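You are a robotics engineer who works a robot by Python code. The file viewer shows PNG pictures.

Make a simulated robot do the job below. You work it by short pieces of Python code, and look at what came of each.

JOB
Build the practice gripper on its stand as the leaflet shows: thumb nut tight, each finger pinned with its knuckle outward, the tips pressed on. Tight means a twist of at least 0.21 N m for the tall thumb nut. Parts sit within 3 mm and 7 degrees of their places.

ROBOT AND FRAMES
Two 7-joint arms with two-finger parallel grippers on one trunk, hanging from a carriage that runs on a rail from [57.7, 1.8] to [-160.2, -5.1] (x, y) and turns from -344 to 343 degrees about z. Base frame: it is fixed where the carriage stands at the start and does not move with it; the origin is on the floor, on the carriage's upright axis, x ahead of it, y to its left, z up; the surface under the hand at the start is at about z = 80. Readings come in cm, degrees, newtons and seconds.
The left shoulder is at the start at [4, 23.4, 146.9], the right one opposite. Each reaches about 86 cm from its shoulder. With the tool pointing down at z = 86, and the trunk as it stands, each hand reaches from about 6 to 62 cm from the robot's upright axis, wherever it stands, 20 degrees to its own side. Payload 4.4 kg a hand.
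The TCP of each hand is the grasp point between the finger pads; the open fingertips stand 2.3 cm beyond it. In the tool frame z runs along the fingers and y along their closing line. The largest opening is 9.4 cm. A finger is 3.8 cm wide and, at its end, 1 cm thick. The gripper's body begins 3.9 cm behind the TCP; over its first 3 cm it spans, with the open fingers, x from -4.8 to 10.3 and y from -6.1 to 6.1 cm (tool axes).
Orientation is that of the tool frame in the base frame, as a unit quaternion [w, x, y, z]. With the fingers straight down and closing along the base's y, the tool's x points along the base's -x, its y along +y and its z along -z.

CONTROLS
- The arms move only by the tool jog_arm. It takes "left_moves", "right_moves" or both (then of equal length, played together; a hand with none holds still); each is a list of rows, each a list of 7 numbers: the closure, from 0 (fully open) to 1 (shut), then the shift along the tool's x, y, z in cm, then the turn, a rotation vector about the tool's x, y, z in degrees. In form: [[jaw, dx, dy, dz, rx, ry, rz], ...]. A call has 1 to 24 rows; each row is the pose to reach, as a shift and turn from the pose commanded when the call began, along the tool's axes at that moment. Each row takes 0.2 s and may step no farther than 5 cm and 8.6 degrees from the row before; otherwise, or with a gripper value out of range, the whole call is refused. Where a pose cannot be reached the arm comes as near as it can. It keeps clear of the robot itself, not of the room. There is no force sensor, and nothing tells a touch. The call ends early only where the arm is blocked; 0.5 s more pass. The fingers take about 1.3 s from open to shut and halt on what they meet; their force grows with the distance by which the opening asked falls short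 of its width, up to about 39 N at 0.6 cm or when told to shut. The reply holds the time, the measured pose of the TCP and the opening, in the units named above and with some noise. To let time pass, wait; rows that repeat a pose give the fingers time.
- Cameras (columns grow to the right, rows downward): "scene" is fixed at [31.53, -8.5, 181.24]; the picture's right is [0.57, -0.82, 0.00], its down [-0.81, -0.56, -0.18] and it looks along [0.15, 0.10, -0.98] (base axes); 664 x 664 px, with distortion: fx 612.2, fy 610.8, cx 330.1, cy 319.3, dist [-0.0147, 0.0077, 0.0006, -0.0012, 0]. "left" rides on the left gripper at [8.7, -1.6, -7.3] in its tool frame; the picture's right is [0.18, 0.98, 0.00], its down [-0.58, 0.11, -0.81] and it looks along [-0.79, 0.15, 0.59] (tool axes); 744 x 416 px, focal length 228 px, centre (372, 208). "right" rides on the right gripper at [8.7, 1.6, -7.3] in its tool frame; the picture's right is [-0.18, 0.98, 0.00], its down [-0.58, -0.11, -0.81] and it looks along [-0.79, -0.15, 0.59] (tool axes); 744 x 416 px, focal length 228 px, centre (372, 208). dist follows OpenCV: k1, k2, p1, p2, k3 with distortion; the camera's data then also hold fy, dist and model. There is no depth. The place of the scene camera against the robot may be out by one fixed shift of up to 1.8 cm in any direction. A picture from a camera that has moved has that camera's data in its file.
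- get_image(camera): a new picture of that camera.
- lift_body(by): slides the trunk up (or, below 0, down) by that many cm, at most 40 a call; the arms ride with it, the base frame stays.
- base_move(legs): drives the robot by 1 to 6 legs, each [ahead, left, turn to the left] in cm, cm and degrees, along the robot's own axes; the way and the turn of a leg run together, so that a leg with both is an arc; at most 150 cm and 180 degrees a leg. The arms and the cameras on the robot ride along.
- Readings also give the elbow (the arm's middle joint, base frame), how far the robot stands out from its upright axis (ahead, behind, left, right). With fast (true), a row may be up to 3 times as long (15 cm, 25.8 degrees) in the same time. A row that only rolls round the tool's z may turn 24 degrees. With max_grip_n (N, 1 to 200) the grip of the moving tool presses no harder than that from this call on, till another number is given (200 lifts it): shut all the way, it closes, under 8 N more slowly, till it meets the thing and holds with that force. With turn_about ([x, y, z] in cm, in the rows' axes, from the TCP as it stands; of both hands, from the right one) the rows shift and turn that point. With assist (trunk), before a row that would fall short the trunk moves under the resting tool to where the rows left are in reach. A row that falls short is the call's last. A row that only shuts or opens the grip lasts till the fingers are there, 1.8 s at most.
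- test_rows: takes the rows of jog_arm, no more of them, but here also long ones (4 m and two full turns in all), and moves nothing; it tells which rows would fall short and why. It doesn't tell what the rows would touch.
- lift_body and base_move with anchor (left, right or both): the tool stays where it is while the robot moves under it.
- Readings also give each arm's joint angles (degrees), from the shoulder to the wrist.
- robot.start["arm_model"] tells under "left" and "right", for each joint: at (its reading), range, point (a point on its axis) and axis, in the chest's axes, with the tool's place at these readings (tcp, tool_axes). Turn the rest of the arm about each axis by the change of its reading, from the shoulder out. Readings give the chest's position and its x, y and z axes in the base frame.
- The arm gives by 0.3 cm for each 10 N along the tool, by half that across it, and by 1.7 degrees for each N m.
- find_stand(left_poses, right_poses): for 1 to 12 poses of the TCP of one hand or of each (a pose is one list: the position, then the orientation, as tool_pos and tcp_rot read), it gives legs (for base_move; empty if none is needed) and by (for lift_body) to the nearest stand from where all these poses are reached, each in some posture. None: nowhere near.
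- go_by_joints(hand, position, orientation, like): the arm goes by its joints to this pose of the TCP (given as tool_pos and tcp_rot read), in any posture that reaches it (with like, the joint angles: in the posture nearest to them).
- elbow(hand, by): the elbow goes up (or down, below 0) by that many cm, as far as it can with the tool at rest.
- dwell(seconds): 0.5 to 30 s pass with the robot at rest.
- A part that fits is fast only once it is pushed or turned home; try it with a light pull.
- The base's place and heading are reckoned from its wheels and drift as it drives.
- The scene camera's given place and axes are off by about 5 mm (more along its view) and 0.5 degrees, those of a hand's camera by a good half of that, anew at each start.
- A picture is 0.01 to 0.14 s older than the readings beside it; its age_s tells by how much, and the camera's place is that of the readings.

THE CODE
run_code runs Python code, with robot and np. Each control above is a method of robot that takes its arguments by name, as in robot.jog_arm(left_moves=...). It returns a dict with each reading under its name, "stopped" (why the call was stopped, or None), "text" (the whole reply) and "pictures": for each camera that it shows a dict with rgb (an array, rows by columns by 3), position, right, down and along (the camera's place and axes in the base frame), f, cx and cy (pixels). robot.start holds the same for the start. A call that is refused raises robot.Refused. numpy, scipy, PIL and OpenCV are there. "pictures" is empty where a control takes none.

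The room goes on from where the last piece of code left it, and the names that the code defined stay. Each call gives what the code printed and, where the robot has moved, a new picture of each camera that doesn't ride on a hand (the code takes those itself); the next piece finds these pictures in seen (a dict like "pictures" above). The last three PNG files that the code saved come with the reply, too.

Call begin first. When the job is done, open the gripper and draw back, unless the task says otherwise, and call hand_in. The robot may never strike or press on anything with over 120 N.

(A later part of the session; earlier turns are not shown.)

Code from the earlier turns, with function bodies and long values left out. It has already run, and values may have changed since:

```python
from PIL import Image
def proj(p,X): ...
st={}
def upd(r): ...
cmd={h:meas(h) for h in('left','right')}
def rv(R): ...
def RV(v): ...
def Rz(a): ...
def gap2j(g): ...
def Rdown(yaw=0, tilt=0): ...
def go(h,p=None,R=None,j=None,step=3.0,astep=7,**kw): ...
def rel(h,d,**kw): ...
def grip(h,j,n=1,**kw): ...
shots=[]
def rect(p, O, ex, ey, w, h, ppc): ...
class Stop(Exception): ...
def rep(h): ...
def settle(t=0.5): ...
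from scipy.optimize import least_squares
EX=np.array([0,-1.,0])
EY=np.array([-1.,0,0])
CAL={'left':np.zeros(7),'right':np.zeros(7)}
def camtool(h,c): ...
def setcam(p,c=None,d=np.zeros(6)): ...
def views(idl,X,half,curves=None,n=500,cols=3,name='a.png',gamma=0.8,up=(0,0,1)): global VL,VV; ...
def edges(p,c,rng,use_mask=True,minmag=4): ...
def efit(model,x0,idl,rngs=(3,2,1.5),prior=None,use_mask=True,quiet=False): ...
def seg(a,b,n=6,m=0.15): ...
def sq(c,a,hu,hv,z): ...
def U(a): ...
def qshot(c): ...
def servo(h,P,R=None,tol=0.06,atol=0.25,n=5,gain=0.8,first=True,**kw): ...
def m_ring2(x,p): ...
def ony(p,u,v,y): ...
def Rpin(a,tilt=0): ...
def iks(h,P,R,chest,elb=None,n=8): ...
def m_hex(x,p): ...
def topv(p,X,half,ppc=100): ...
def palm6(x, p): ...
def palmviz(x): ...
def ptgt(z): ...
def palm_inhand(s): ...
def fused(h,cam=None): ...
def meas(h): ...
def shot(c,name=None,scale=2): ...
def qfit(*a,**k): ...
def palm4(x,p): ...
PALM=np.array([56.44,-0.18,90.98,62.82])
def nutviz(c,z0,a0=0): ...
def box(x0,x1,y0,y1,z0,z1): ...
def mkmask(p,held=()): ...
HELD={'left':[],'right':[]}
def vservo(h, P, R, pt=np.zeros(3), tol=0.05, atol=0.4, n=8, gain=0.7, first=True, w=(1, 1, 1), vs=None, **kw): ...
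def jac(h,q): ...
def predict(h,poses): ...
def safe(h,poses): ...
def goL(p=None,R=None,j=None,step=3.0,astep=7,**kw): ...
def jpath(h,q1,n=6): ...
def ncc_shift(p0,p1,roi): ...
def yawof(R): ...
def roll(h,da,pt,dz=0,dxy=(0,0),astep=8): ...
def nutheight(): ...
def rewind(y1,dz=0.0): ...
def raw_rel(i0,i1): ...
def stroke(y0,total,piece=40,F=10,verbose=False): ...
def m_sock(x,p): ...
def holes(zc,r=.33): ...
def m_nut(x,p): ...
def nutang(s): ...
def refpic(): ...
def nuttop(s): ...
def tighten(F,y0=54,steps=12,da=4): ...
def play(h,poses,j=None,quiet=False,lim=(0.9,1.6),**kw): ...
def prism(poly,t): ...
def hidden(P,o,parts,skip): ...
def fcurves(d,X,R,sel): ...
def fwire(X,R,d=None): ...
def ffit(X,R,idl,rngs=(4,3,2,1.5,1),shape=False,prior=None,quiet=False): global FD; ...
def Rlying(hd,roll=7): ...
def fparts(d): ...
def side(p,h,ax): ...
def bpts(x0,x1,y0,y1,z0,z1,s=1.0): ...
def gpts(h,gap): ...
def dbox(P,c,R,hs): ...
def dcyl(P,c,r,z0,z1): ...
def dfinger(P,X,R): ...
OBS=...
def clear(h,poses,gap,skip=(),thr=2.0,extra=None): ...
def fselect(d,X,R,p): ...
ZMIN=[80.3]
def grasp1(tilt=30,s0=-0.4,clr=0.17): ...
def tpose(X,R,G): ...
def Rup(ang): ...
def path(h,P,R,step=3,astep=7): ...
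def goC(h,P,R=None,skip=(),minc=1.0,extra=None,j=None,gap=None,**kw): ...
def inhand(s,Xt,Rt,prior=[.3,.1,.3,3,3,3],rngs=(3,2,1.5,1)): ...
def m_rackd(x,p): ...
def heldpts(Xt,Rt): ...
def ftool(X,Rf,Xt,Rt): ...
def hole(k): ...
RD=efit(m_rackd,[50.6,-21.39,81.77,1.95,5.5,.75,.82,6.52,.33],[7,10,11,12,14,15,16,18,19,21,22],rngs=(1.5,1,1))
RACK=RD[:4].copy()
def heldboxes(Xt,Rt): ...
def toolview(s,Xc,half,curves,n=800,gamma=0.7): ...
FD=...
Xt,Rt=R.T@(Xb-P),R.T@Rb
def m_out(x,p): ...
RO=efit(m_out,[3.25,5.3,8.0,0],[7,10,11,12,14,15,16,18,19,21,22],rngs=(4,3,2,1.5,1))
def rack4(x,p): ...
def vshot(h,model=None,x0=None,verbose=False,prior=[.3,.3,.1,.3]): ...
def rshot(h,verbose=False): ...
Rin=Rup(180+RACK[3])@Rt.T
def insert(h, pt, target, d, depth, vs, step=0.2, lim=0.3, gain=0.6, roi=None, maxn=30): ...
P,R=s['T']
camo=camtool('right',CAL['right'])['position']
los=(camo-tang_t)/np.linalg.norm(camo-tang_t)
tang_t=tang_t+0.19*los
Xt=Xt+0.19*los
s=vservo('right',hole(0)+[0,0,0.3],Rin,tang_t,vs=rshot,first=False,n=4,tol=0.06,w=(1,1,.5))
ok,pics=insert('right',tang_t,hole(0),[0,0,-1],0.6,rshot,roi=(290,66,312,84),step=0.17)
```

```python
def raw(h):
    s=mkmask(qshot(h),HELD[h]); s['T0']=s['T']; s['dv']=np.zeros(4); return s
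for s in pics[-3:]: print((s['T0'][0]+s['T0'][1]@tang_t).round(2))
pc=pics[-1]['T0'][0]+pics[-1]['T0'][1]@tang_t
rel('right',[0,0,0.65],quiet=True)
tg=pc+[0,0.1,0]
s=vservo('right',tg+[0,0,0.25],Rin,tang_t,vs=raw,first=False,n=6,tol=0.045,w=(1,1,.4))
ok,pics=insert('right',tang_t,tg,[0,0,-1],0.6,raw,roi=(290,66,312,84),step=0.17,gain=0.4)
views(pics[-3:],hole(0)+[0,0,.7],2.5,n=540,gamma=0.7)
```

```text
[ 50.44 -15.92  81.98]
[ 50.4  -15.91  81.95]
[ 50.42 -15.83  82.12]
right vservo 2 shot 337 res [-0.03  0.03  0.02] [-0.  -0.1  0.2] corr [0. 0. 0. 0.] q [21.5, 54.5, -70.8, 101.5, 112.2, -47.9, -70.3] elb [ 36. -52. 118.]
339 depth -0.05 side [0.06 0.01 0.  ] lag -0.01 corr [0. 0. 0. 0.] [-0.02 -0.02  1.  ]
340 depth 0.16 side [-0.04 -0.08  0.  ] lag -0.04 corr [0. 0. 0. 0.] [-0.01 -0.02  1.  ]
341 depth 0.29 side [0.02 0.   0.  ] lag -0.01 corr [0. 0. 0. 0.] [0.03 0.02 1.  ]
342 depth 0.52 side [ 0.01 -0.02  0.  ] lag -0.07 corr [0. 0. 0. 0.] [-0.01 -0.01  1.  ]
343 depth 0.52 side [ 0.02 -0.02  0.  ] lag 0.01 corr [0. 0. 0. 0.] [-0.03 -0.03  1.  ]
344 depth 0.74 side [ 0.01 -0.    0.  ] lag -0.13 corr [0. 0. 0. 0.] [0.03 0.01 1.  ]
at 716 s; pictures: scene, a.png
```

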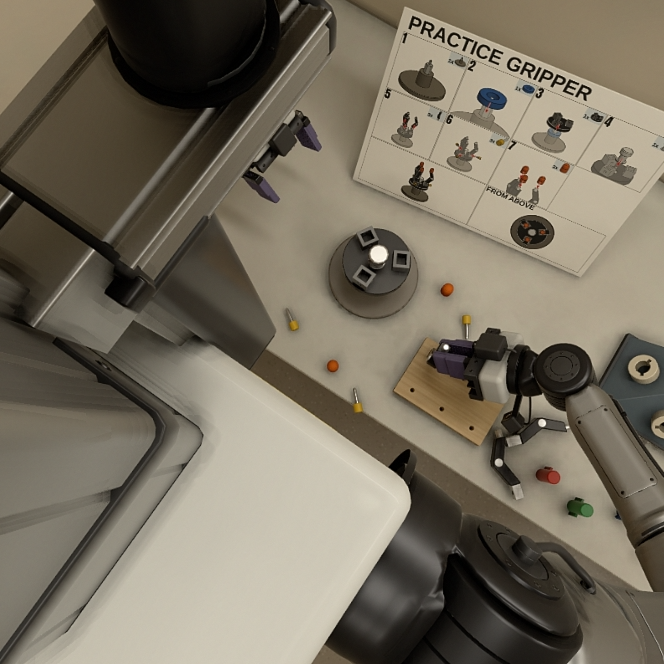

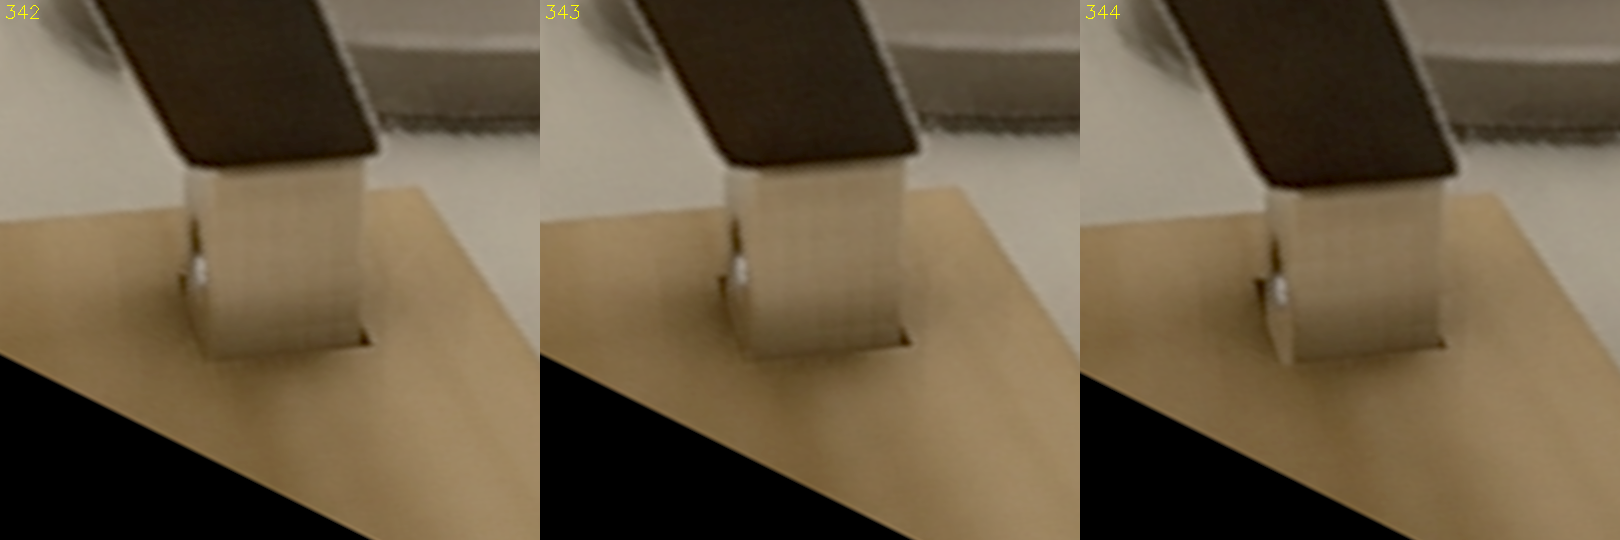

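```python
ok,pics=insert('right',tang_t,tg,[0,0,-1],2.1,raw,roi=(290,66,312,84),step=0.2,gain=0.4,lim=0.25)
views(pics[-3:],hole(0)+[0,0,.7],2.5,n=540,gamma=0.7)
RIN=dict(tg=tg.copy(),tang_t=tang_t.copy(),Xt=Xt.copy(),Rt=Rt.copy(),Rin=Rin.copy())
```

```text
346 depth 0.85 side [-0.    0.11  0.  ] lag 0.09 corr [0. 0. 0. 0.] [-0.07 -0.06  1.  ]
347 depth 1.15 side [0.06 0.   0.  ] lag -0.01 corr [0. 0. 0. 0.] [-0.06 -0.05  1.  ]
348 depth 1.36 side [ 0.06 -0.02  0.  ] lag -0.02 corr [0. 0. 0. 0.] [ 1.04 -0.97  1.  ]
349 depth 1.59 side [ 0.05 -0.05  0.  ] lag -0.04 corr [0. 0. 0. 0.] [-0.08 -0.08  0.99]
350 depth 1.67 side [0.02 0.05 0.  ] lag 0.07 corr [0. 0. 0. 0.] [-0.93  0.82  0.98]
351 depth 1.71 side [-0.02 -0.03  0.  ] lag 0.21 corr [0. 0. 0. 0.] [-0.85  0.86  0.98]
352 depth 1.73 side [-0.07  0.04  0.  ] lag 0.39 corr [0. 0. 0. 0.] [0.17 0.14 0.99]
contact
at 723 s; pictures: scene, a.png
```

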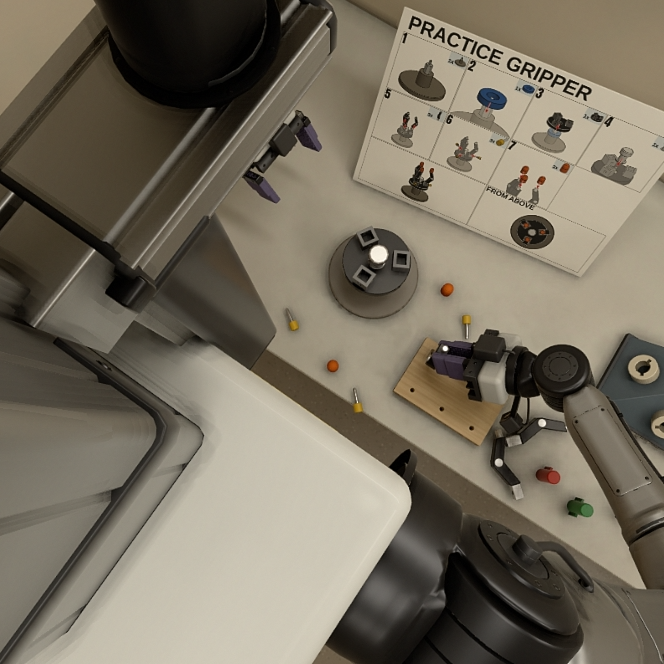

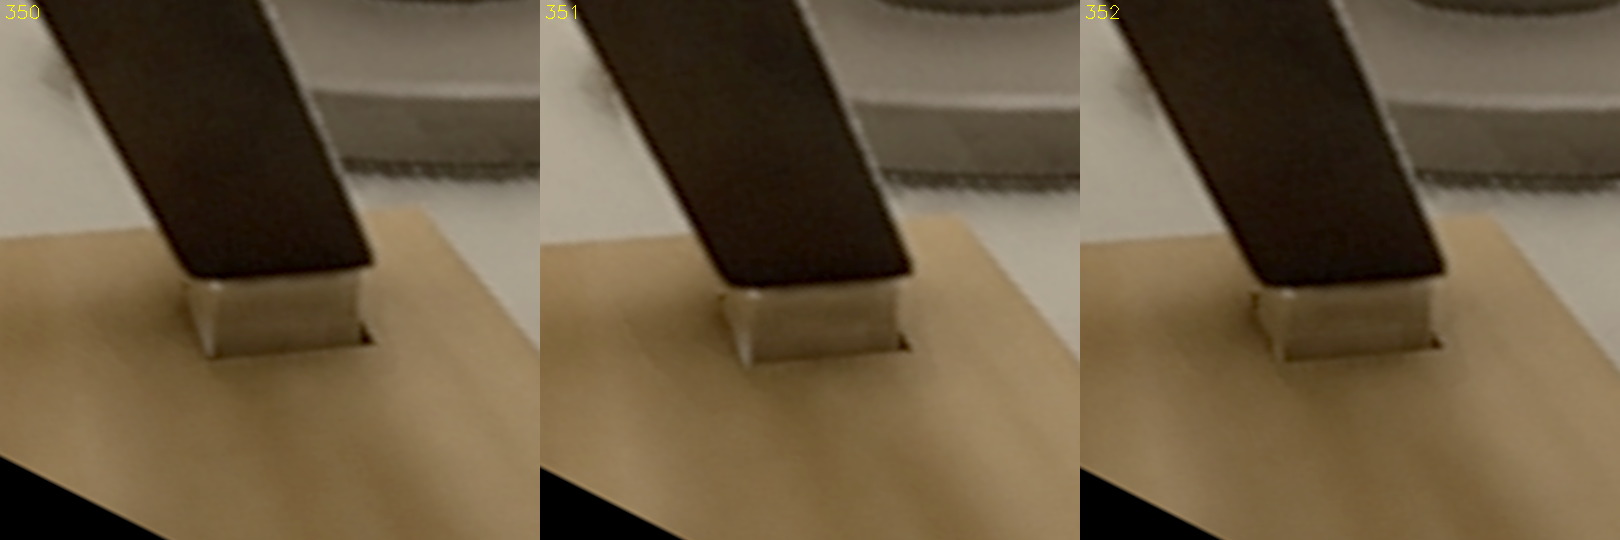

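```python
rel('right',[0,0,0.3],quiet=True); grip('right',gap2j(3.4)); settle(); HELD['right']=[]
rel('right',-cmd['right'][1][:,2]*6,step=1.5); settle(); v1=mkmask(shot('right'))
Xs=hole(0)+[0.1,0.05,0.78]
Pv=hole(0)+[0,-3.5,15.5]
go('right',cmd['right'][0]+[0,0,4],step=2)
goC('right',Pv,Rdown(88,15)); settle(); v2=mkmask(shot('right'))
goC('right',hole(0)+[-0.5,0,14.5],Rdown(45,0)); settle(); v3=mkmask(shot('right'))
goC('right',hole(0)+[-0.5,0,14.5],Rdown(2,0)); settle(); v4=mkmask(shot('right'))
ZMIN[0]=82.0
Xs,Rs=ffit(Xs,RV([0,-3,0])@Rup(180+RACK[3]),[v['id'] for v in(v1,v2,v3,v4)],rngs=(6,4,3,2,1.5,1))
def lean(Rs,ang): return rv(Rup(ang).T@Rs).round(1)
print(Xs.round(2),'twist, side lean, in-plane lean',lean(Rs,180+RACK[3]))
views([v1,v2,v3,v4],Xs+[0,0,4],6,fwire(Xs,Rs),n=420,cols=4,gamma=0.6)
```

```text
right at [ 50.14 -17.93  89.46] err [-0.17 -0.15  0.  ] rerr [ 0.3 -0.3 -0.1] gap 3.44 q [20.1, 52.5, -70.2, 97.7, 113.0, -48.5, -73.7] elb [ 36. -51. 116.] cz 139.87
right at [ 51.74 -22.74  92.72] err [-0.22 -0.21 -0.  ] rerr [ 0.3 -0.3 -0.1] gap 3.44 q [20.6, 58.6, -66.4, 99.3, 117.7, -53.6, -76.2] elb [ 35. -53. 120.] cz 139.87
shot 353 right
right at [ 51.76 -22.93  96.65] err [-0.2  -0.39 -0.07] rerr [ 0.1 -0.3 -0.2] gap 3.44 q [23.3, 62.8, -67.2, 105.9, 118.2, -52.8, -71.9] elb [ 35. -55. 122.] cz 139.9
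right at [ 50.27 -19.48  97.31] err [-0.13 -0.07  0.04] rerr [ 0.  -0.1 -0.2] gap 3.44 q [30.2, 58.8, -76.8, 129.4, 46.5, -65.0, -17.4] elb [ 38. -53. 121.] cz 139.91
shot 354 right
right at [ 49.69 -15.95  96.46] err [-0.2  -0.05  0.19] rerr [-0.4 -0.3  0.3] gap 3.44 q [25.5, 44.9, -72.5, 128.0, 36.8, -91.3, 30.2] elb [ 40. -47. 114.] cz 139.97
shot 355 right
right at [ 49.67 -15.94  96.16] err [-0.22 -0.04 -0.11] rerr [-0.1 -0.2 -0.2] gap 3.44 q [15.8, 42.0, -61.0, 127.9, 33.4, -95.7, 66.5] elb [ 36. -46. 112.] cz 139.97
shot 356 right
fit [ 0.005 -0.003  0.003 -0.043 -0.111  0.138] n 210 med 0.33
[ 50.32 -15.81  82.72] twist, side lean, in-plane lean [ 0.4 -1.2  5.5]
at 735 s; pictures: scene, a.png
```

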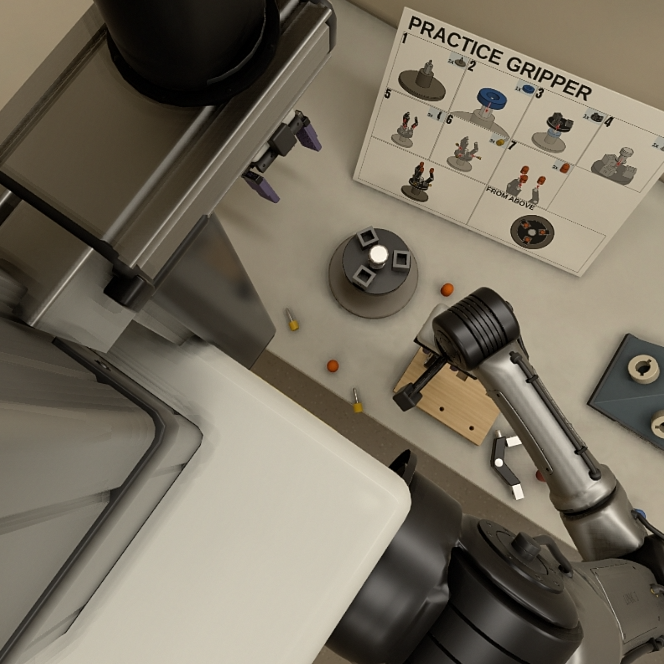

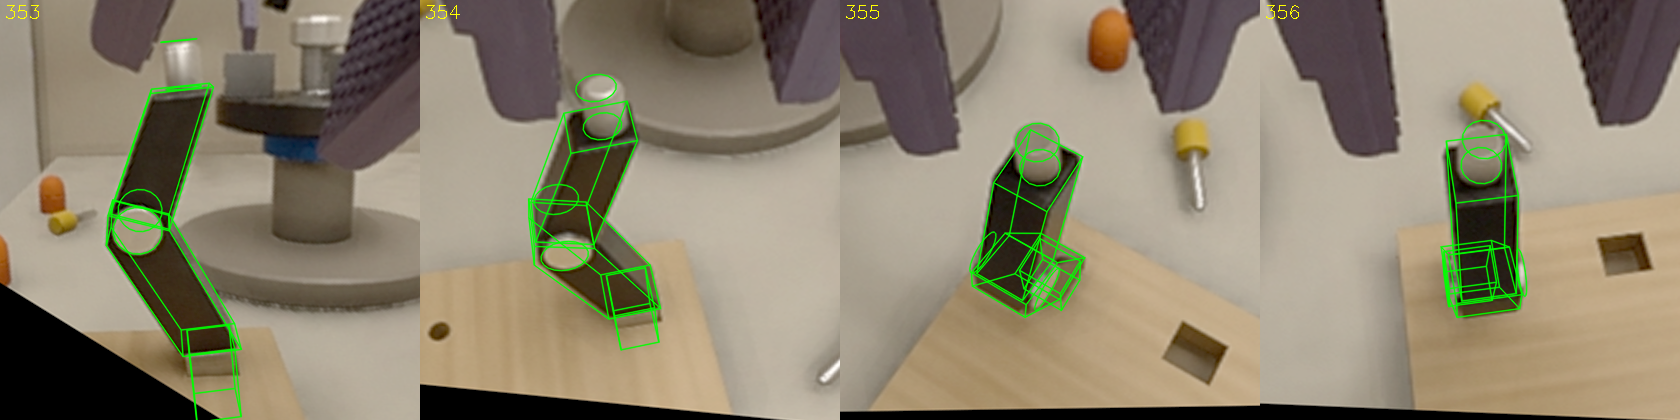

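```python
G2=(np.array([7.45,0.55,0]),np.stack([[0,-1.,0],[0,0,1.],[-1.,0,0]],1))
def rollto(h,yaw,P=None):
    # roll about the upright by the given signed way (yaw is absolute, unwrapped near the present reading of joint 7)
    y=yawof(cmd[h][1]); da=yaw-y; n=int(np.ceil(abs(da)/8)); c,Rc=cmd[h]; P=c if P is None else np.array(P,float)
    ps=[(c+(P-c)*k/n,Rz(da*k/n)@Rc) for k in range(1,n+1)]; safe(h,ps); play(h,ps)
rollto('right',178)
Pg,Rg=tpose(Xs,Rs,G2)
goC('right',Pg-Rg[:,2]*5,Rg); settle(); v5=mkmask(shot('right'))
Xs,Rs=ffit(Xs,Rs,[v['id'] for v in(v1,v2,v3,v4,v5)],rngs=(2,1.5,1)); print(Xs.round(2),lean(Rs,180+RACK[3]))
Pg,Rg=tpose(Xs,Rs,G2)
servo('right',Pg,Rg,tol=0.08,step=1.2,n=3); a=mkmask(shot('right'))
grip('right',1.0,max_grip_n=8); settle(); grip('right',1.0,n=3,max_grip_n=200); settle(); b=mkmask(shot('right','right'))
Xt2,Rt2=-G2[1].T@G2[0],G2[1].T
views([toolview(x,0,0,0) for x in(a,b)],Xt2+Rt2@[2,0,0],4.5,fwire(Xt2,Rt2),n=700,gamma=0.6,up=(0,0,-1))
```

```text
right at [ 49.74 -15.93  96.23] err [-0.16 -0.02 -0.04] rerr [-0.  -0.2 -0.3] gap 3.44 q [51.7, 45.9, -103.4, 128.1, 42.2, -77.4, -86.5] elb [ 48. -48. 122.] cz 139.96
right at [ 48.41 -16.2   94.99] err [-0.17 -0.06 -0.07] rerr [-0.3 -0.1 -0. ] gap 3.44 q [49.4, 46.7, -106.2, 129.5, 32.0, -76.0, -87.1] elb [ 47. -48. 121.] cz 139.97
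shot 357 right
fit [-0.001  0.001  0.002 -0.003 -0.017  0.119] n 233 med 0.36
[ 50.3  -15.8   82.72] [ 0.3 -1.4  5.3]
right servo 2 at [ 49.   -16.05  90.09] res [ 0.07  0.03 -0.  ] [ 0.  -0.  -0.1] gap 3.44 q [46.1, 44.1, -107.1, 120.8, 29.7, -69.9, -88.5] elb [ 47. -46. 119.]
shot 358 right
right at [ 49.05 -15.98  90.11] err [-0.13 -0.06  0.01] rerr [-0.  -0.   0.1] gap 1.68 q [46.1, 44.0, -107.0, 120.8, 29.7, -70.0, -88.5] elb [ 47. -46. 119.] cz 139.97
right at [ 49.05 -15.98  90.11] err [-0.13 -0.06  0.01] rerr [-0.  -0.   0.1] gap 1.63 q [46.1, 44.0, -107.0, 120.8, 29.7, -70.0, -88.5] elb [ 47. -46. 119.] cz 139.97
shot 359 right
at 749 s; pictures: scene, right.png, a.png
```

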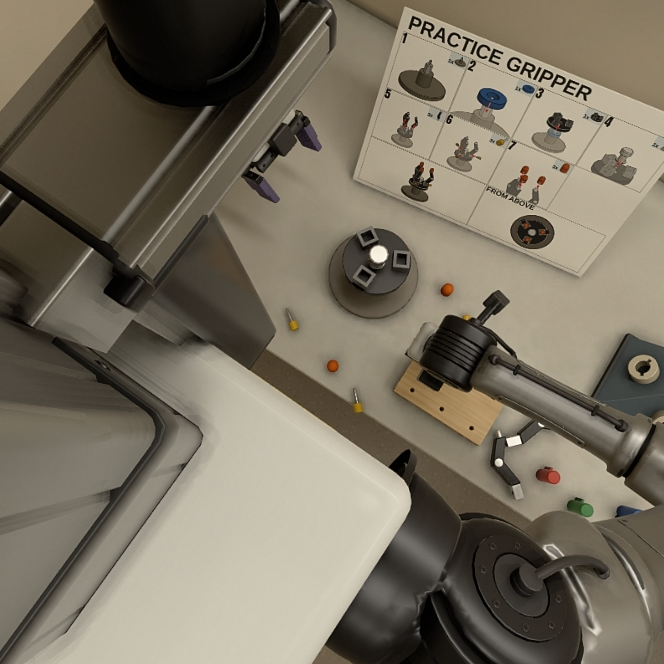

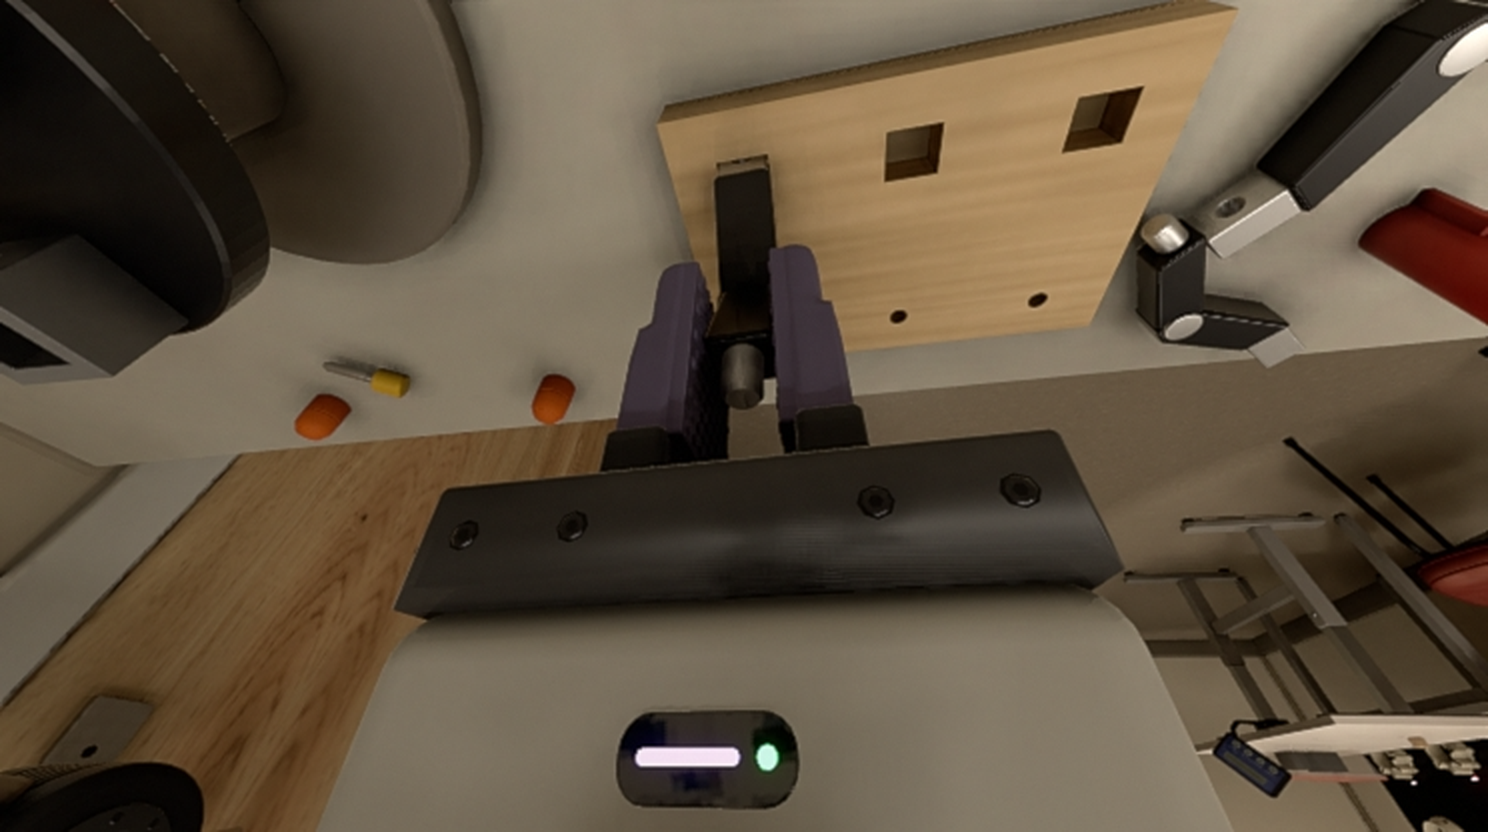

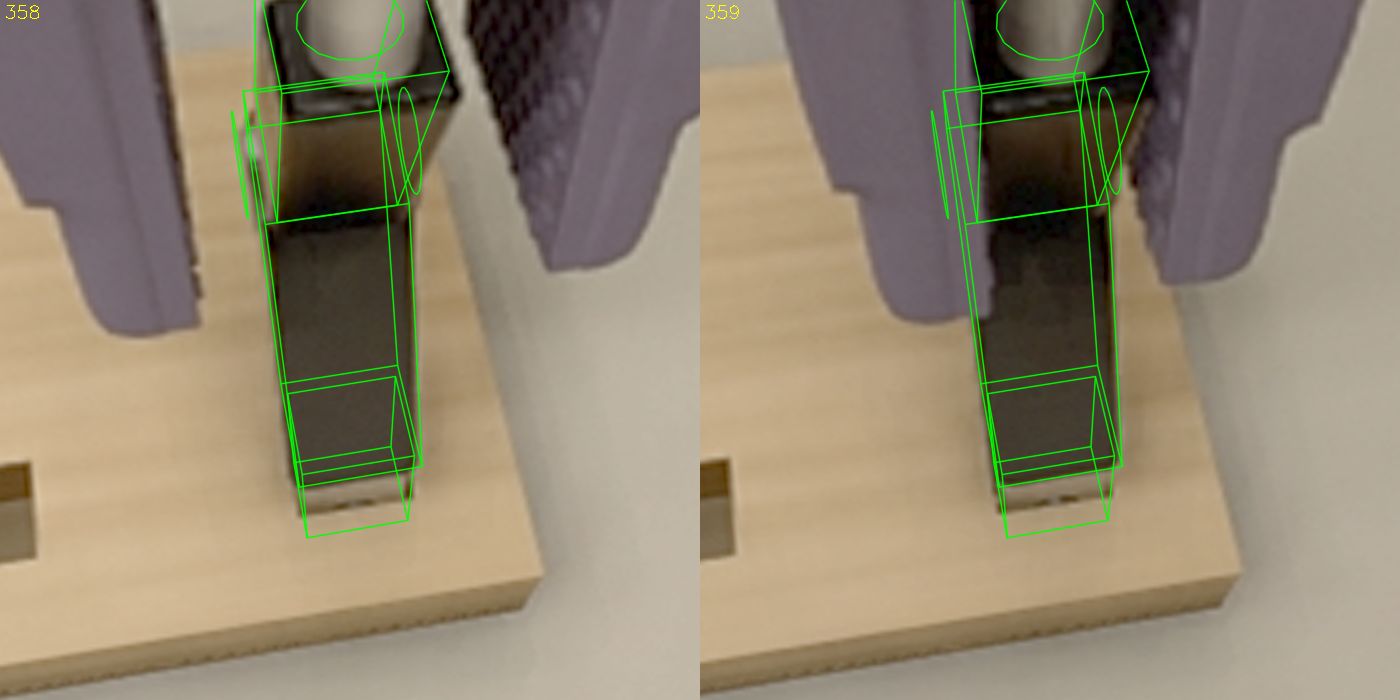

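```python
rel('right',-cmd['right'][1][:,2]*2.4,step=0.6); rel('right',[0,0,4],step=2); settle(); c=mkmask(shot('right'))
ZMIN[0]=0
def inhand2(s,Xt,Rt,prior=[.3,.1,.02,1,3,1],rngs=(4,3,2,1.5,1)):
    k=camtool(s['cam'],CAL[s['cam']]); k.update(rgb=s['rgb'],cam=s['cam'],mask=s['mask']); shots.append(k); k['id']=len(shots)-1
    X0,R0=Xt.copy(),Rt.copy(); x=np.zeros(6)
    for rng in rngs:
        sel=fselect(FD,X0+x[:3],RV(x[3:])@R0,k); xi=x.copy()
        E=[edges(k,c_,rng) for c_ in fcurves(FD,X0+x[:3],RV(x[3:])@R0,sel)]
        f=lambda y:np.concatenate([((proj(k,c_)-q)*nn).sum(1)[ok] for c_,(q,nn,ok) in zip(fcurves(FD,X0+y[:3],RV(y[3:])@R0,sel),E)])
        def res(y):
            r=f(y)/0.4; return np.r_[np.sign(r)*np.sqrt(np.log1p(r*r))*0.5,y/np.array(prior)]
        x=least_squares(res,x).x
    print('in-hand change',x.round(2),'med',np.median(np.abs(f(x))).round(2)); return X0+x[:3],RV(x[3:])@R0
P,R=a['T']; Xa,Ra=R.T@(Xs-P),R.T@Rs; print('before grip',(Xa-Xt2).round(2),rv(Ra@Rt2.T).round(1))
Xt,Rt=inhand2(c,np.array([Xa[0],0,Xa[2]]),Rt2,prior=[.2,.1,.05,.7,2,.7])
views([toolview(c,0,0,0)],Xt+Rt@[2.5,0,0],4,fwire(Xt,Rt),n=900,gamma=0.6,up=(0,0,-1))
```

```text
right at [ 48.8  -16.09  92.5 ] err [-0.17 -0.11  0.  ] rerr [-0.   0.   0.1] gap 1.63 q [47.6, 45.4, -106.5, 125.0, 31.0, -72.7, -88.0] elb [ 47. -47. 120.] cz 139.97
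right at [ 49.02 -16.06  96.56] err [ 0.05 -0.08  0.07] rerr [-0.1 -0.1  0. ] gap 1.63 q [50.7, 47.0, -104.9, 131.0, 34.4, -77.1, -87.5] elb [ 47. -48. 122.] cz 139.96
shot 360 right
before grip [ 0.07 -0.03  0.01] [0.  0.  0.1]
in-hand change [-0.08  0.03  0.   -0.35 -0.91  0.09] med 0.08
at 752 s; pictures: scene, a.png
```

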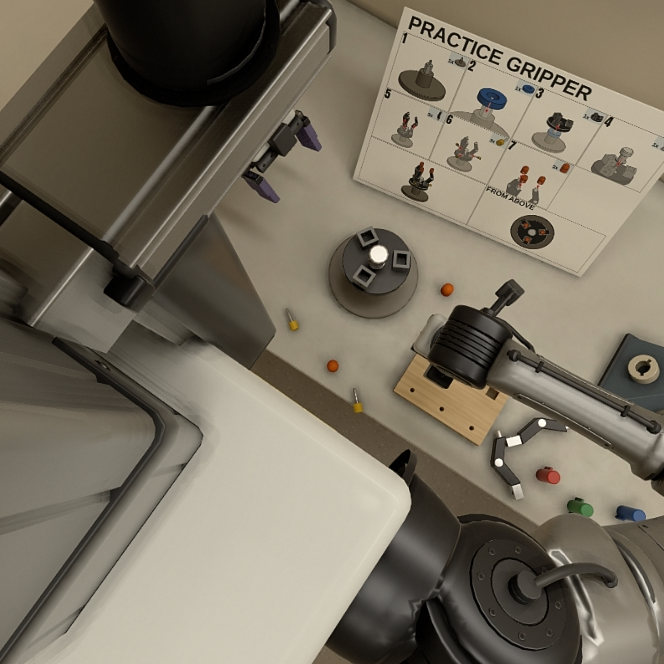

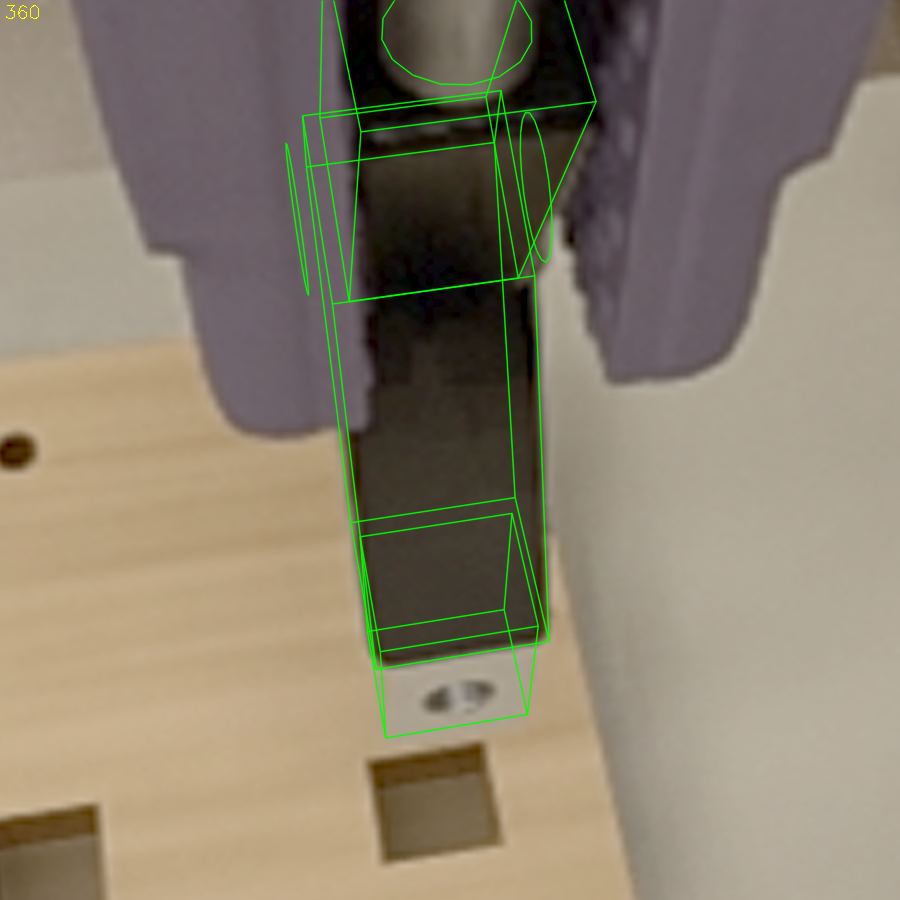

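```python
def sock(k): a=PALM[3]+120*k; return np.r_[PALM[:3]]+U(a)*3.59,a
def palm4(x,p):
    cs=palm6([x[0],x[1],x[2],0,0,x[3]],p); out=[]; key=('vis',round(PALM[3],1),len(PLACED))
    if key not in p:
        o=p['position']; vis=[]
        for c in palm6([*PALM[:3],0,0,PALM[3]],p):
            t=np.linspace(0.02,0.6,30)[:,None,None]; Q=(c[None]+t*(o-c[None])).reshape(-1,3); d=dcyl(Q,PALM,1.5,91.2,92.7)
            for k in PLACED: S,a=sock(k); d=np.minimum(d,dfinger(Q,S,Rup(a)))
            vis.append(d.reshape(30,-1).min(0)>0.12)
        p[key]=vis
    return [c[v] for c,v in zip(cs,p[key]) if v.sum()>=2]
PLACED=[]
HELD['right']=heldboxes(Xt,Rt); tang_t=Xt+Rt@[FD[0],0,0]
S,ang=sock(2); Rin=Rup(ang)@Rt.T
goC('right',[53,-12,104.5],Rdown(175,0),extra=heldpts(Xt,Rt))
rollto('right',-60,S+[0,0,3.8]-Rin@tang_t)
s=vservo('right',S+[0,0,0.6],Rin,tang_t,step=1,tol=0.05)
Xt,Rt=inhand2(s,Xt,Rt,prior=[.2,.1,.02,.3,.3,.5],rngs=(2,1.5,1)); tang_t=Xt+Rt@[FD[0],0,0]; Rin=Rup(ang)@Rt.T
P,R=s['T']; l=vshot('left',verbose=True)
views([s,l],S+[0,0,.5],3,palmviz([*PALM[:3],0,0,PALM[3]])[:9]+fwire(P+R@Xt,R@Rt),n=780,gamma=0.6)
```

```text
right at [ 52.7  -11.95 104.65] err [-0.3   0.05  0.15] rerr [-0.  -0.2  0.1] gap 1.63 q [59.0, 40.4, -95.5, 132.6, 55.0, -87.8, -80.9] elb [ 53. -44. 124.] cz 139.96
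UNSAFE predicted right [  34.   25.  -63.  122.   45. -110.   65.] [ 47. -36. 112.] 0.0
Traceback (most recent call last):
  File "code88", line 17, in <module>
    rollto('right',-60,S+[0,0,3.8]-Rin@tang_t)
    ~~~~~~^^^^^^^^^^^^^^^^^^^^^^^^^^^^^^^^^^^^
  File "code86", line 6, in rollto
    ps=[(c+(P-c)*k/n,Rz(da*k/n)@Rc) for k in range(1,n+1)]; safe(h,ps); play(h,ps)
                                                            ~~~~^^^^^^
  File "code51", line 20, in safe
    if bad: print('UNSAFE predicted',h,q.round(0),el.round(0),round(e,2)); raise Stop()
                                                                           ^^^^^^^^^^^^
Stop
at 753 s; pictures: scene
```

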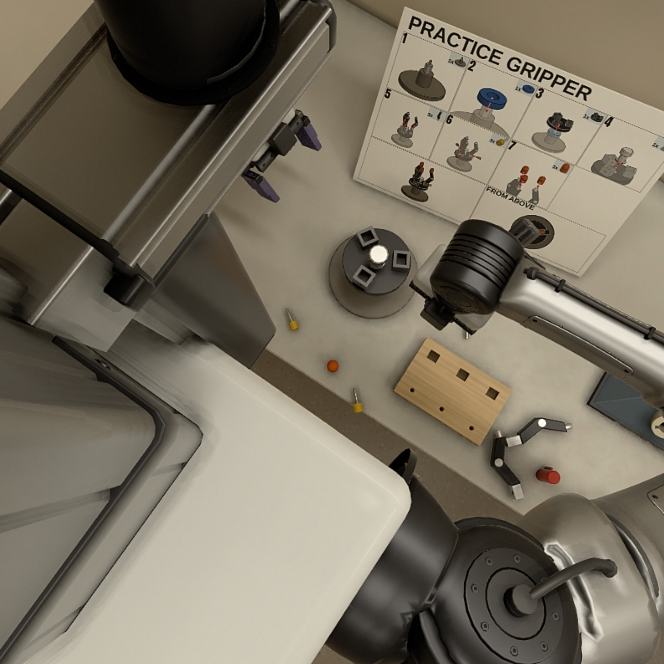

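```python
def lift(by):
    r=upd(robot.lift_body(by=by))
    if r['stopped']: print(r['stopped']); raise Stop()
    settle()
    for h in cmd: cmd[h]=(cmd[h][0]+np.array([0,0,by]),cmd[h][1]); rep(h)
lift(7)
go('right',[54,-9,104.5])
rollto('right',-60,S+[0,0,3.8]-Rin@tang_t)
s=vservo('right',S+[0,0,0.6],Rin,tang_t,step=1,tol=0.05)
Xt,Rt=inhand2(s,Xt,Rt,prior=[.2,.1,.02,.3,.3,.5],rngs=(2,1.5,1)); tang_t=Xt+Rt@[FD[0],0,0]; Rin=Rup(ang)@Rt.T
P,R=s['T']; l=vshot('left',verbose=True)
views([s,l],S+[0,0,.5],3,palmviz([*PALM[:3],0,0,PALM[3]])[:9]+fwire(P+R@Xt,R@Rt),n=780,gamma=0.6)
```

```text
left at [ 59.97  19.17 101.04] err [ 0.06 -0.07  0.02] rerr [ 0. -0.  0.] gap 9.37 q [-1.9, 2.2, 3.1, 107.7, 33.7, -106.0, -85.7] elb [ 28.  26. 109.] cz 146.58
right at [ 52.75 -12.02 111.63] err [-0.25 -0.02  0.13] rerr [-0.1 -0.3  0.2] gap 1.63 q [59.9, 40.5, -96.1, 132.9, 55.3, -87.5, -80.5] elb [ 53. -45. 131.] cz 146.58
right at [ 53.75  -9.13 104.63] err [-0.25 -0.13  0.13] rerr [-0.1 -0.3  0.2] gap 1.63 q [54.6, 34.4, -99.2, 121.6, 49.0, -82.2, -82.4] elb [ 53. -42. 127.] cz 146.58
UNSAFE predicted right [  19.   16.  -51.  112.   26. -109.   87.] [ 40. -31. 113.] 0.0
Traceback (most recent call last):
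  File "code89", line 9, in <module>
    rollto('right',-60,S+[0,0,3.8]-Rin@tang_t)
    ~~~~~~^^^^^^^^^^^^^^^^^^^^^^^^^^^^^^^^^^^^
  File "code86", line 6, in rollto
    ps=[(c+(P-c)*k/n,Rz(da*k/n)@Rc) for k in range(1,n+1)]; safe(h,ps); play(h,ps)
                                                            ~~~~^^^^^^
  File "code51", line 20, in safe
    if bad: print('UNSAFE predicted',h,q.round(0),el.round(0),round(e,2)); raise Stop()
                                                                           ^^^^^^^^^^^^
Stop
at 756 s; pictures: scene
```

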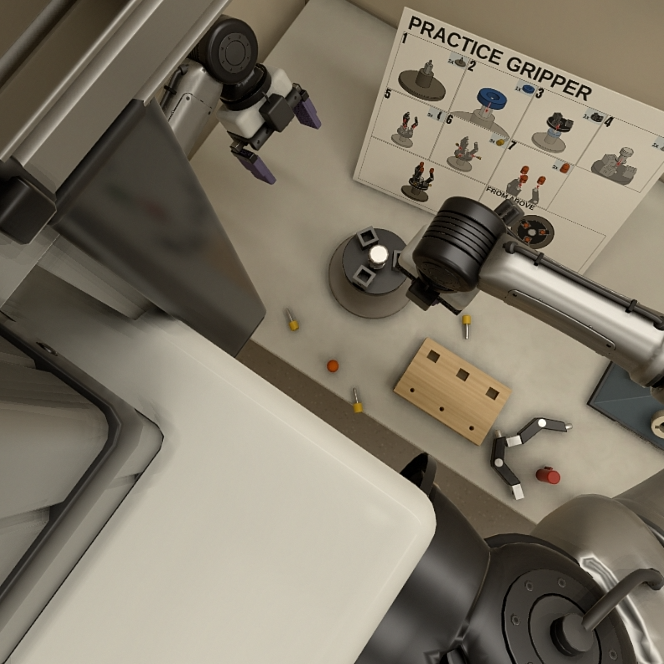

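```python
def rollto(h,da,P=None):
    # roll by da degrees about the upright while going to P
    n=int(np.ceil(abs(da)/8)); c,Rc=cmd[h]; P=c if P is None else np.array(P,float)
    ps=[(c+(P-c)*k/n,Rz(da*k/n)@Rc) for k in range(1,n+1)]
    for i in range(0,n,6):
        if h=='right' and st['right_joint angles'][5]<-97: upd(robot.elbow(hand=h,by=5))
        safe(h,ps[i:i+6]); play(h,ps[i:i+6],quiet=True)
    rep(h)
rollto('right',-235,S+[0,0,3.8]-Rin@tang_t)
s=vservo('right',S+[0,0,0.6],Rin,tang_t,step=1,tol=0.05)
Xt,Rt=inhand2(s,Xt,Rt,prior=[.2,.1,.02,.3,.3,.5],rngs=(2,1.5,1)); tang_t=Xt+Rt@[FD[0],0,0]; Rin=Rup(ang)@Rt.T
P,R=s['T']; l=vshot('left',verbose=True)
views([s,l],S+[0,0,.5],3,palmviz([*PALM[:3],0,0,PALM[3]])[:9]+fwire(P+R@Xt,R@Rt),n=780,gamma=0.6)
```

```text
right at [ 58.3   -3.84 104.44] err [-0.25  0.03 -0.03] rerr [ 0.3 -0.2 -0. ] gap 1.63 q [38.0, 24.1, -75.0, 110.2, 42.9, -95.9, 137.0] elb [ 49. -35. 120.] cz 146.76
right vservo 6 shot 368 res [ 0.02 -0.01 -0.03] [0. 0. 0.] corr [0.   0.03 0.02 0.04] q [36.6, 23.9, -76.1, 105.4, 42.0, -91.2, 135.1] elb [ 48. -35. 119.]
in-hand change [0. 0. 0. 0. 0. 0.] med nan
vshot 370 corr [-0.01  0.29  0.17 -0.04]
at 774 s; pictures: scene, a.png
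```

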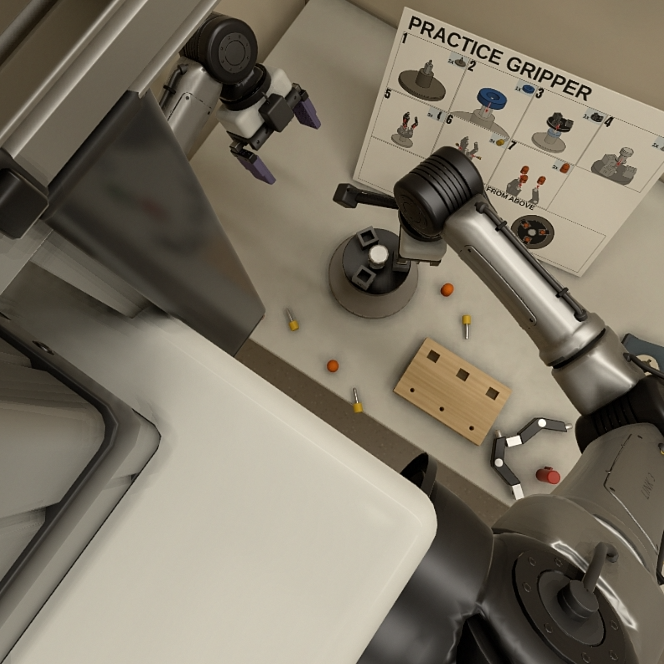

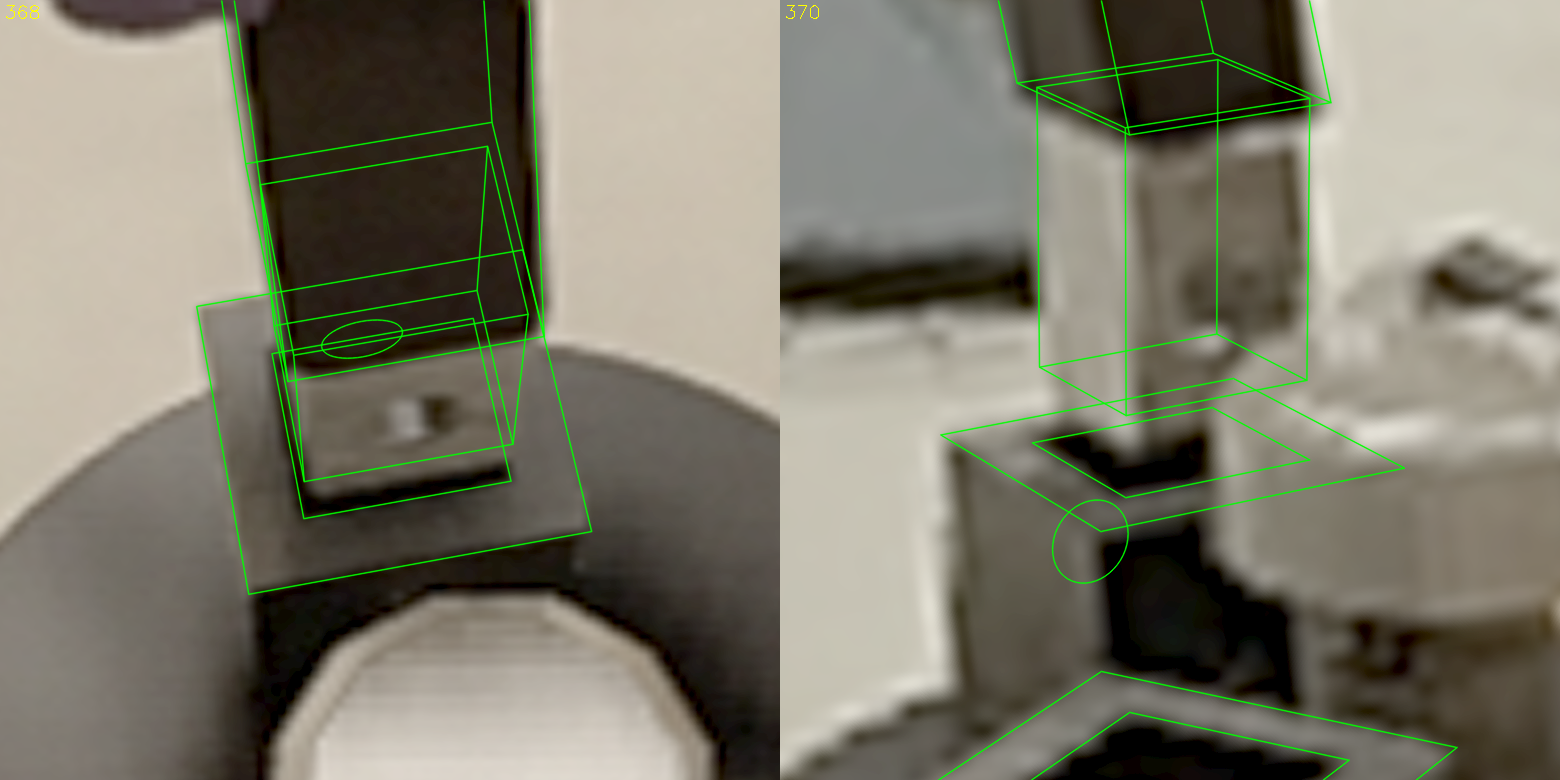

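```python
tang_t=tang_t+[0,0,0.25]
ok,pics=insert('right',tang_t,S,[0,0,-1],2.5,vshot,roi=(355,80,390,100),step=0.2,gain=0.5,lim=0.3)
l=vshot('left'); views([pics[-1],l],S+[0,0,.5],3,n=700,gamma=0.6)
```

```text
372 depth -0.09 side [-0.03  0.01  0.  ] lag -0.06 corr [ 0.06 -0.04 -0.01  0.09] [-0.02  0.33  0.98]
373 depth 0.12 side [-0.03  0.01  0.  ] lag -0.06 corr [ 0.02  0.04 -0.03  0.17] [0.03 0.29 0.96]
374 depth 0.25 side [0.01 0.01 0.  ] lag -0.0 corr [ 0.03 -0.03 -0.01  0.06] [-0.04  0.28  0.95]
375 depth 0.51 side [0.01 0.02 0.  ] lag -0.07 corr [ 0.   -0.03 -0.01  0.03] [0.   0.26 0.93]
376 depth 0.74 side [0.01 0.03 0.  ] lag -0.08 corr [ 0.06  0.01 -0.03  0.2 ] [-0.06  0.27  0.91]
377 depth 0.91 side [ 0.05 -0.03  0.  ] lag -0.05 corr [ 0.04 -0.05 -0.03  0.14] [-0.11  0.26  0.9 ]
378 depth 1.05 side [0.01 0.03 0.  ] lag -0.01 corr [ 0.03 -0.03 -0.01  0.25] [-0.15  0.25  0.89]
379 depth 1.19 side [0.01 0.03 0.  ] lag 0.0 corr [ 0.08 -0.06  0.04 -0.1 ] [-0.26  0.31  0.88]
380 depth 1.35 side [0.02 0.03 0.  ] lag 0.0 corr [ 0.02  0.01  0.08 -0.02] [-0.27  0.38  0.87]
381 depth 1.52 side [0.01 0.04 0.  ] lag 0.03 corr [-0.01 -0.01  0.08 -0.02] [-0.41  0.69  0.83]
382 depth 1.68 side [0.02 0.04 0.  ] lag 0.08 corr [ 0.05  0.02  0.07 -0.  ] [-0.44  0.95  0.8 ]
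383 depth 1.94 side [0.01 0.04 0.  ] lag 0.02 corr [ 0.01  0.03  0.08 -0.03] [-0.26  4.56  0.74]
384 depth 2.13 side [0.01 0.03 0.  ] lag 0.06 corr [ 0.04 -0.01  0.05  0.01] [-0.77  0.27  0.74]
385 depth 2.12 side [0.01 0.03 0.  ] lag 0.23 corr [ 0.02 -0.04  0.08 -0.03] [-0.19  8.89  0.72]
386 depth 2.13 side [0.01 0.04 0.  ] lag 0.46 corr [-0.02 -0.06  0.05 -0.05] [-0.24  9.07  0.72]
contact
at 790 s; pictures: scene, a.png
```

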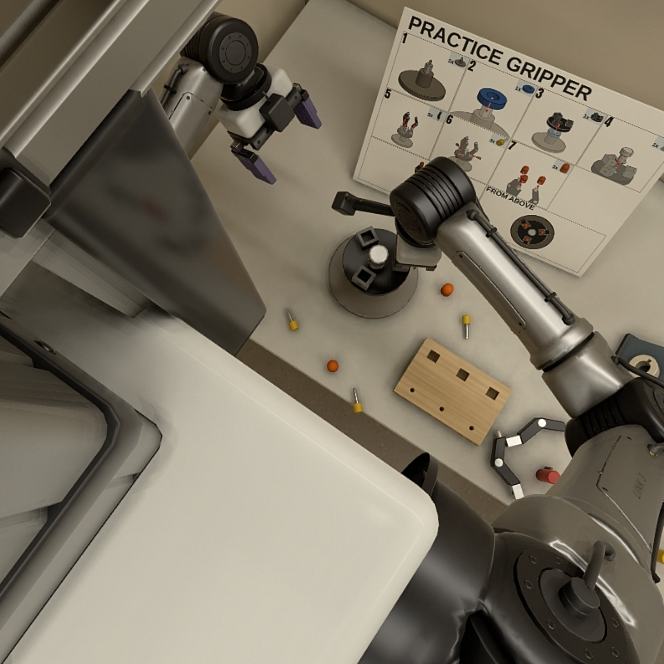

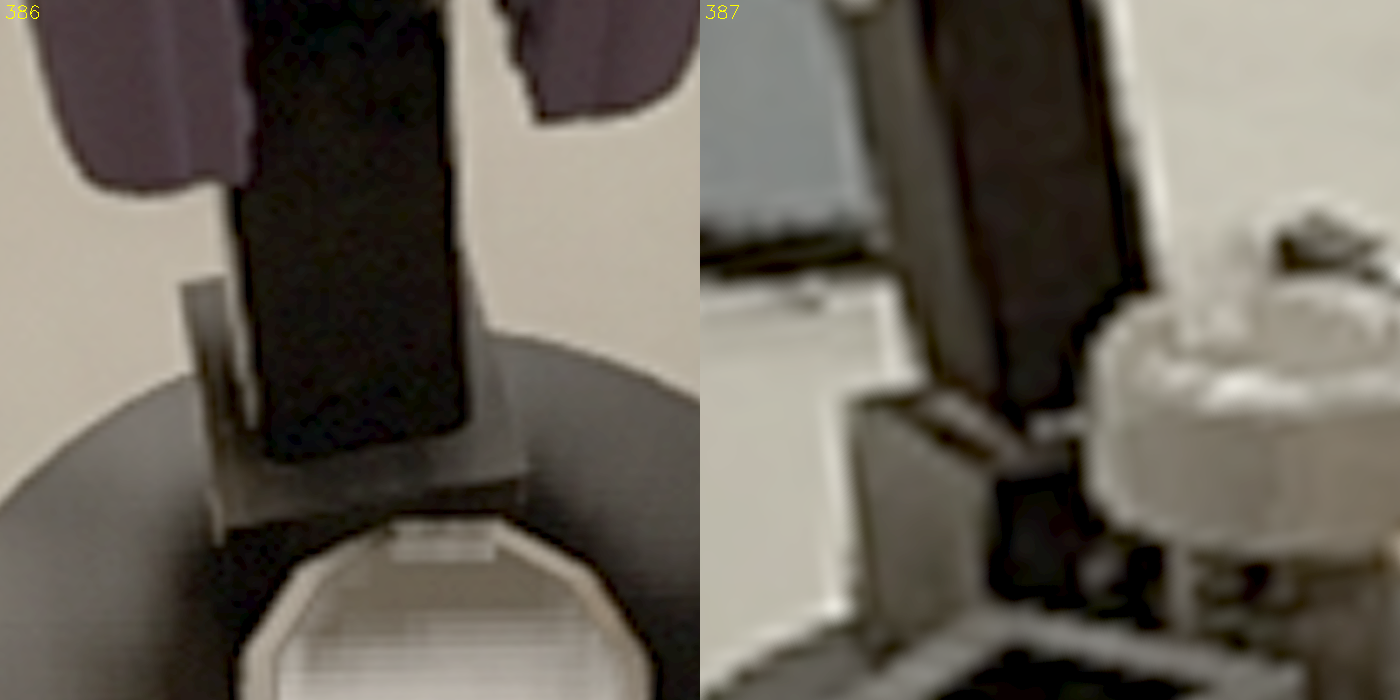

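```python
rel('right',[0,0,0.35],quiet=True); grip('right',gap2j(3.2)); settle(); HELD['right']=[]; PLACED.append(2)
rel('right',[0,0,5.5],step=1.5); settle(); a=vshot('right',verbose=True); l=vshot('left')
def placed_d(P):
    return np.min([dfinger(P,sock(k)[0]+[0,0,.2],Rup(sock(k)[1])) for k in PLACED]+[np.full(len(P),99)],0)-0.25
OBS['placed']=placed_d
views([a,l],S+[0,0,4],6,fwire(S+[0,0,.2],Rup(ang)),n=600,gamma=0.6)
goC('right',[56,-14,104.5],Rdown(-40,0),j=0)
ids23=[]
for P,y in [([52,-30,93],-40),([48,-32,91],0),([50,-36,92],-80),([45,-35,91],45)]:
    goC('right',P,Rdown(y,0)); settle(); ids23.append(mkmask(qshot('right'))['id'])
W=[rect(shots[i],[58,-25,81.6],EX,EY,20,23,22) for i in ids23]
Image.fromarray(np.hstack(W)).save('b.png')
```

```text
right at [58.34 -3.76 98.64] err [-0.39  0.16  0.16] rerr [-0.1 -0.1 -0. ] gap 3.21 q [35.6, 23.3, -77.8, 101.8, 40.8, -87.8, 134.3] elb [ 48. -35. 118.] cz 146.83
right at [ 58.45  -3.72 104.1 ] err [-0.28  0.2   0.12] rerr [-0.1 -0.2 -0. ] gap 3.21 q [37.9, 24.1, -74.8, 109.2, 44.0, -95.1, 136.7] elb [ 49. -35. 119.] cz 146.83
vshot 388 corr [-0.05 -0.04 -0.04  0.1 ]
clearance {('fing', 'placed'): 1.97}
right at [ 55.3  -13.97 104.72] err [-0.7   0.03  0.22] rerr [-0.1 -0.2  0.2] gap 9.43 q [39.2, 41.5, -79.4, 121.8, 45.4, -88.7, 117.2] elb [ 46. -45. 124.] cz 146.83
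right at [ 51.65 -29.69  93.4 ] err [-0.35  0.31  0.4 ] rerr [ 0.  -0.3  0.2] gap 9.43 q [28.0, 58.5, -82.1, 109.5, 40.4, -60.7, 102.4] elb [ 37. -53. 127.] cz 146.8
right at [ 47.84 -31.79  91.09] err [-0.16  0.21  0.09] rerr [-0.1 -0.1  0.3] gap 9.43 q [30.7, 61.1, -92.9, 109.2, 35.9, -53.4, 67.9] elb [ 37. -54. 129.] cz 146.72
right at [ 49.52 -35.87  92.05] err [-0.48  0.13  0.05] rerr [0.1 0.1 0.1] gap 9.43 q [18.6, 64.3, -74.1, 106.7, 42.0, -54.3, 134.2] elb [ 33. -55. 129.] cz 146.99
right at [ 44.65 -35.05  91.19] err [-0.35 -0.05  0.19] rerr [ 0.1 -0.2  0.2] gap 9.43 q [35.1, 65.4, -103.0, 110.4, 32.2, -46.9, 27.5] elb [ 37. -56. 132.] cz 146.87
at 808 s; pictures: scene, a.png, b.png
```

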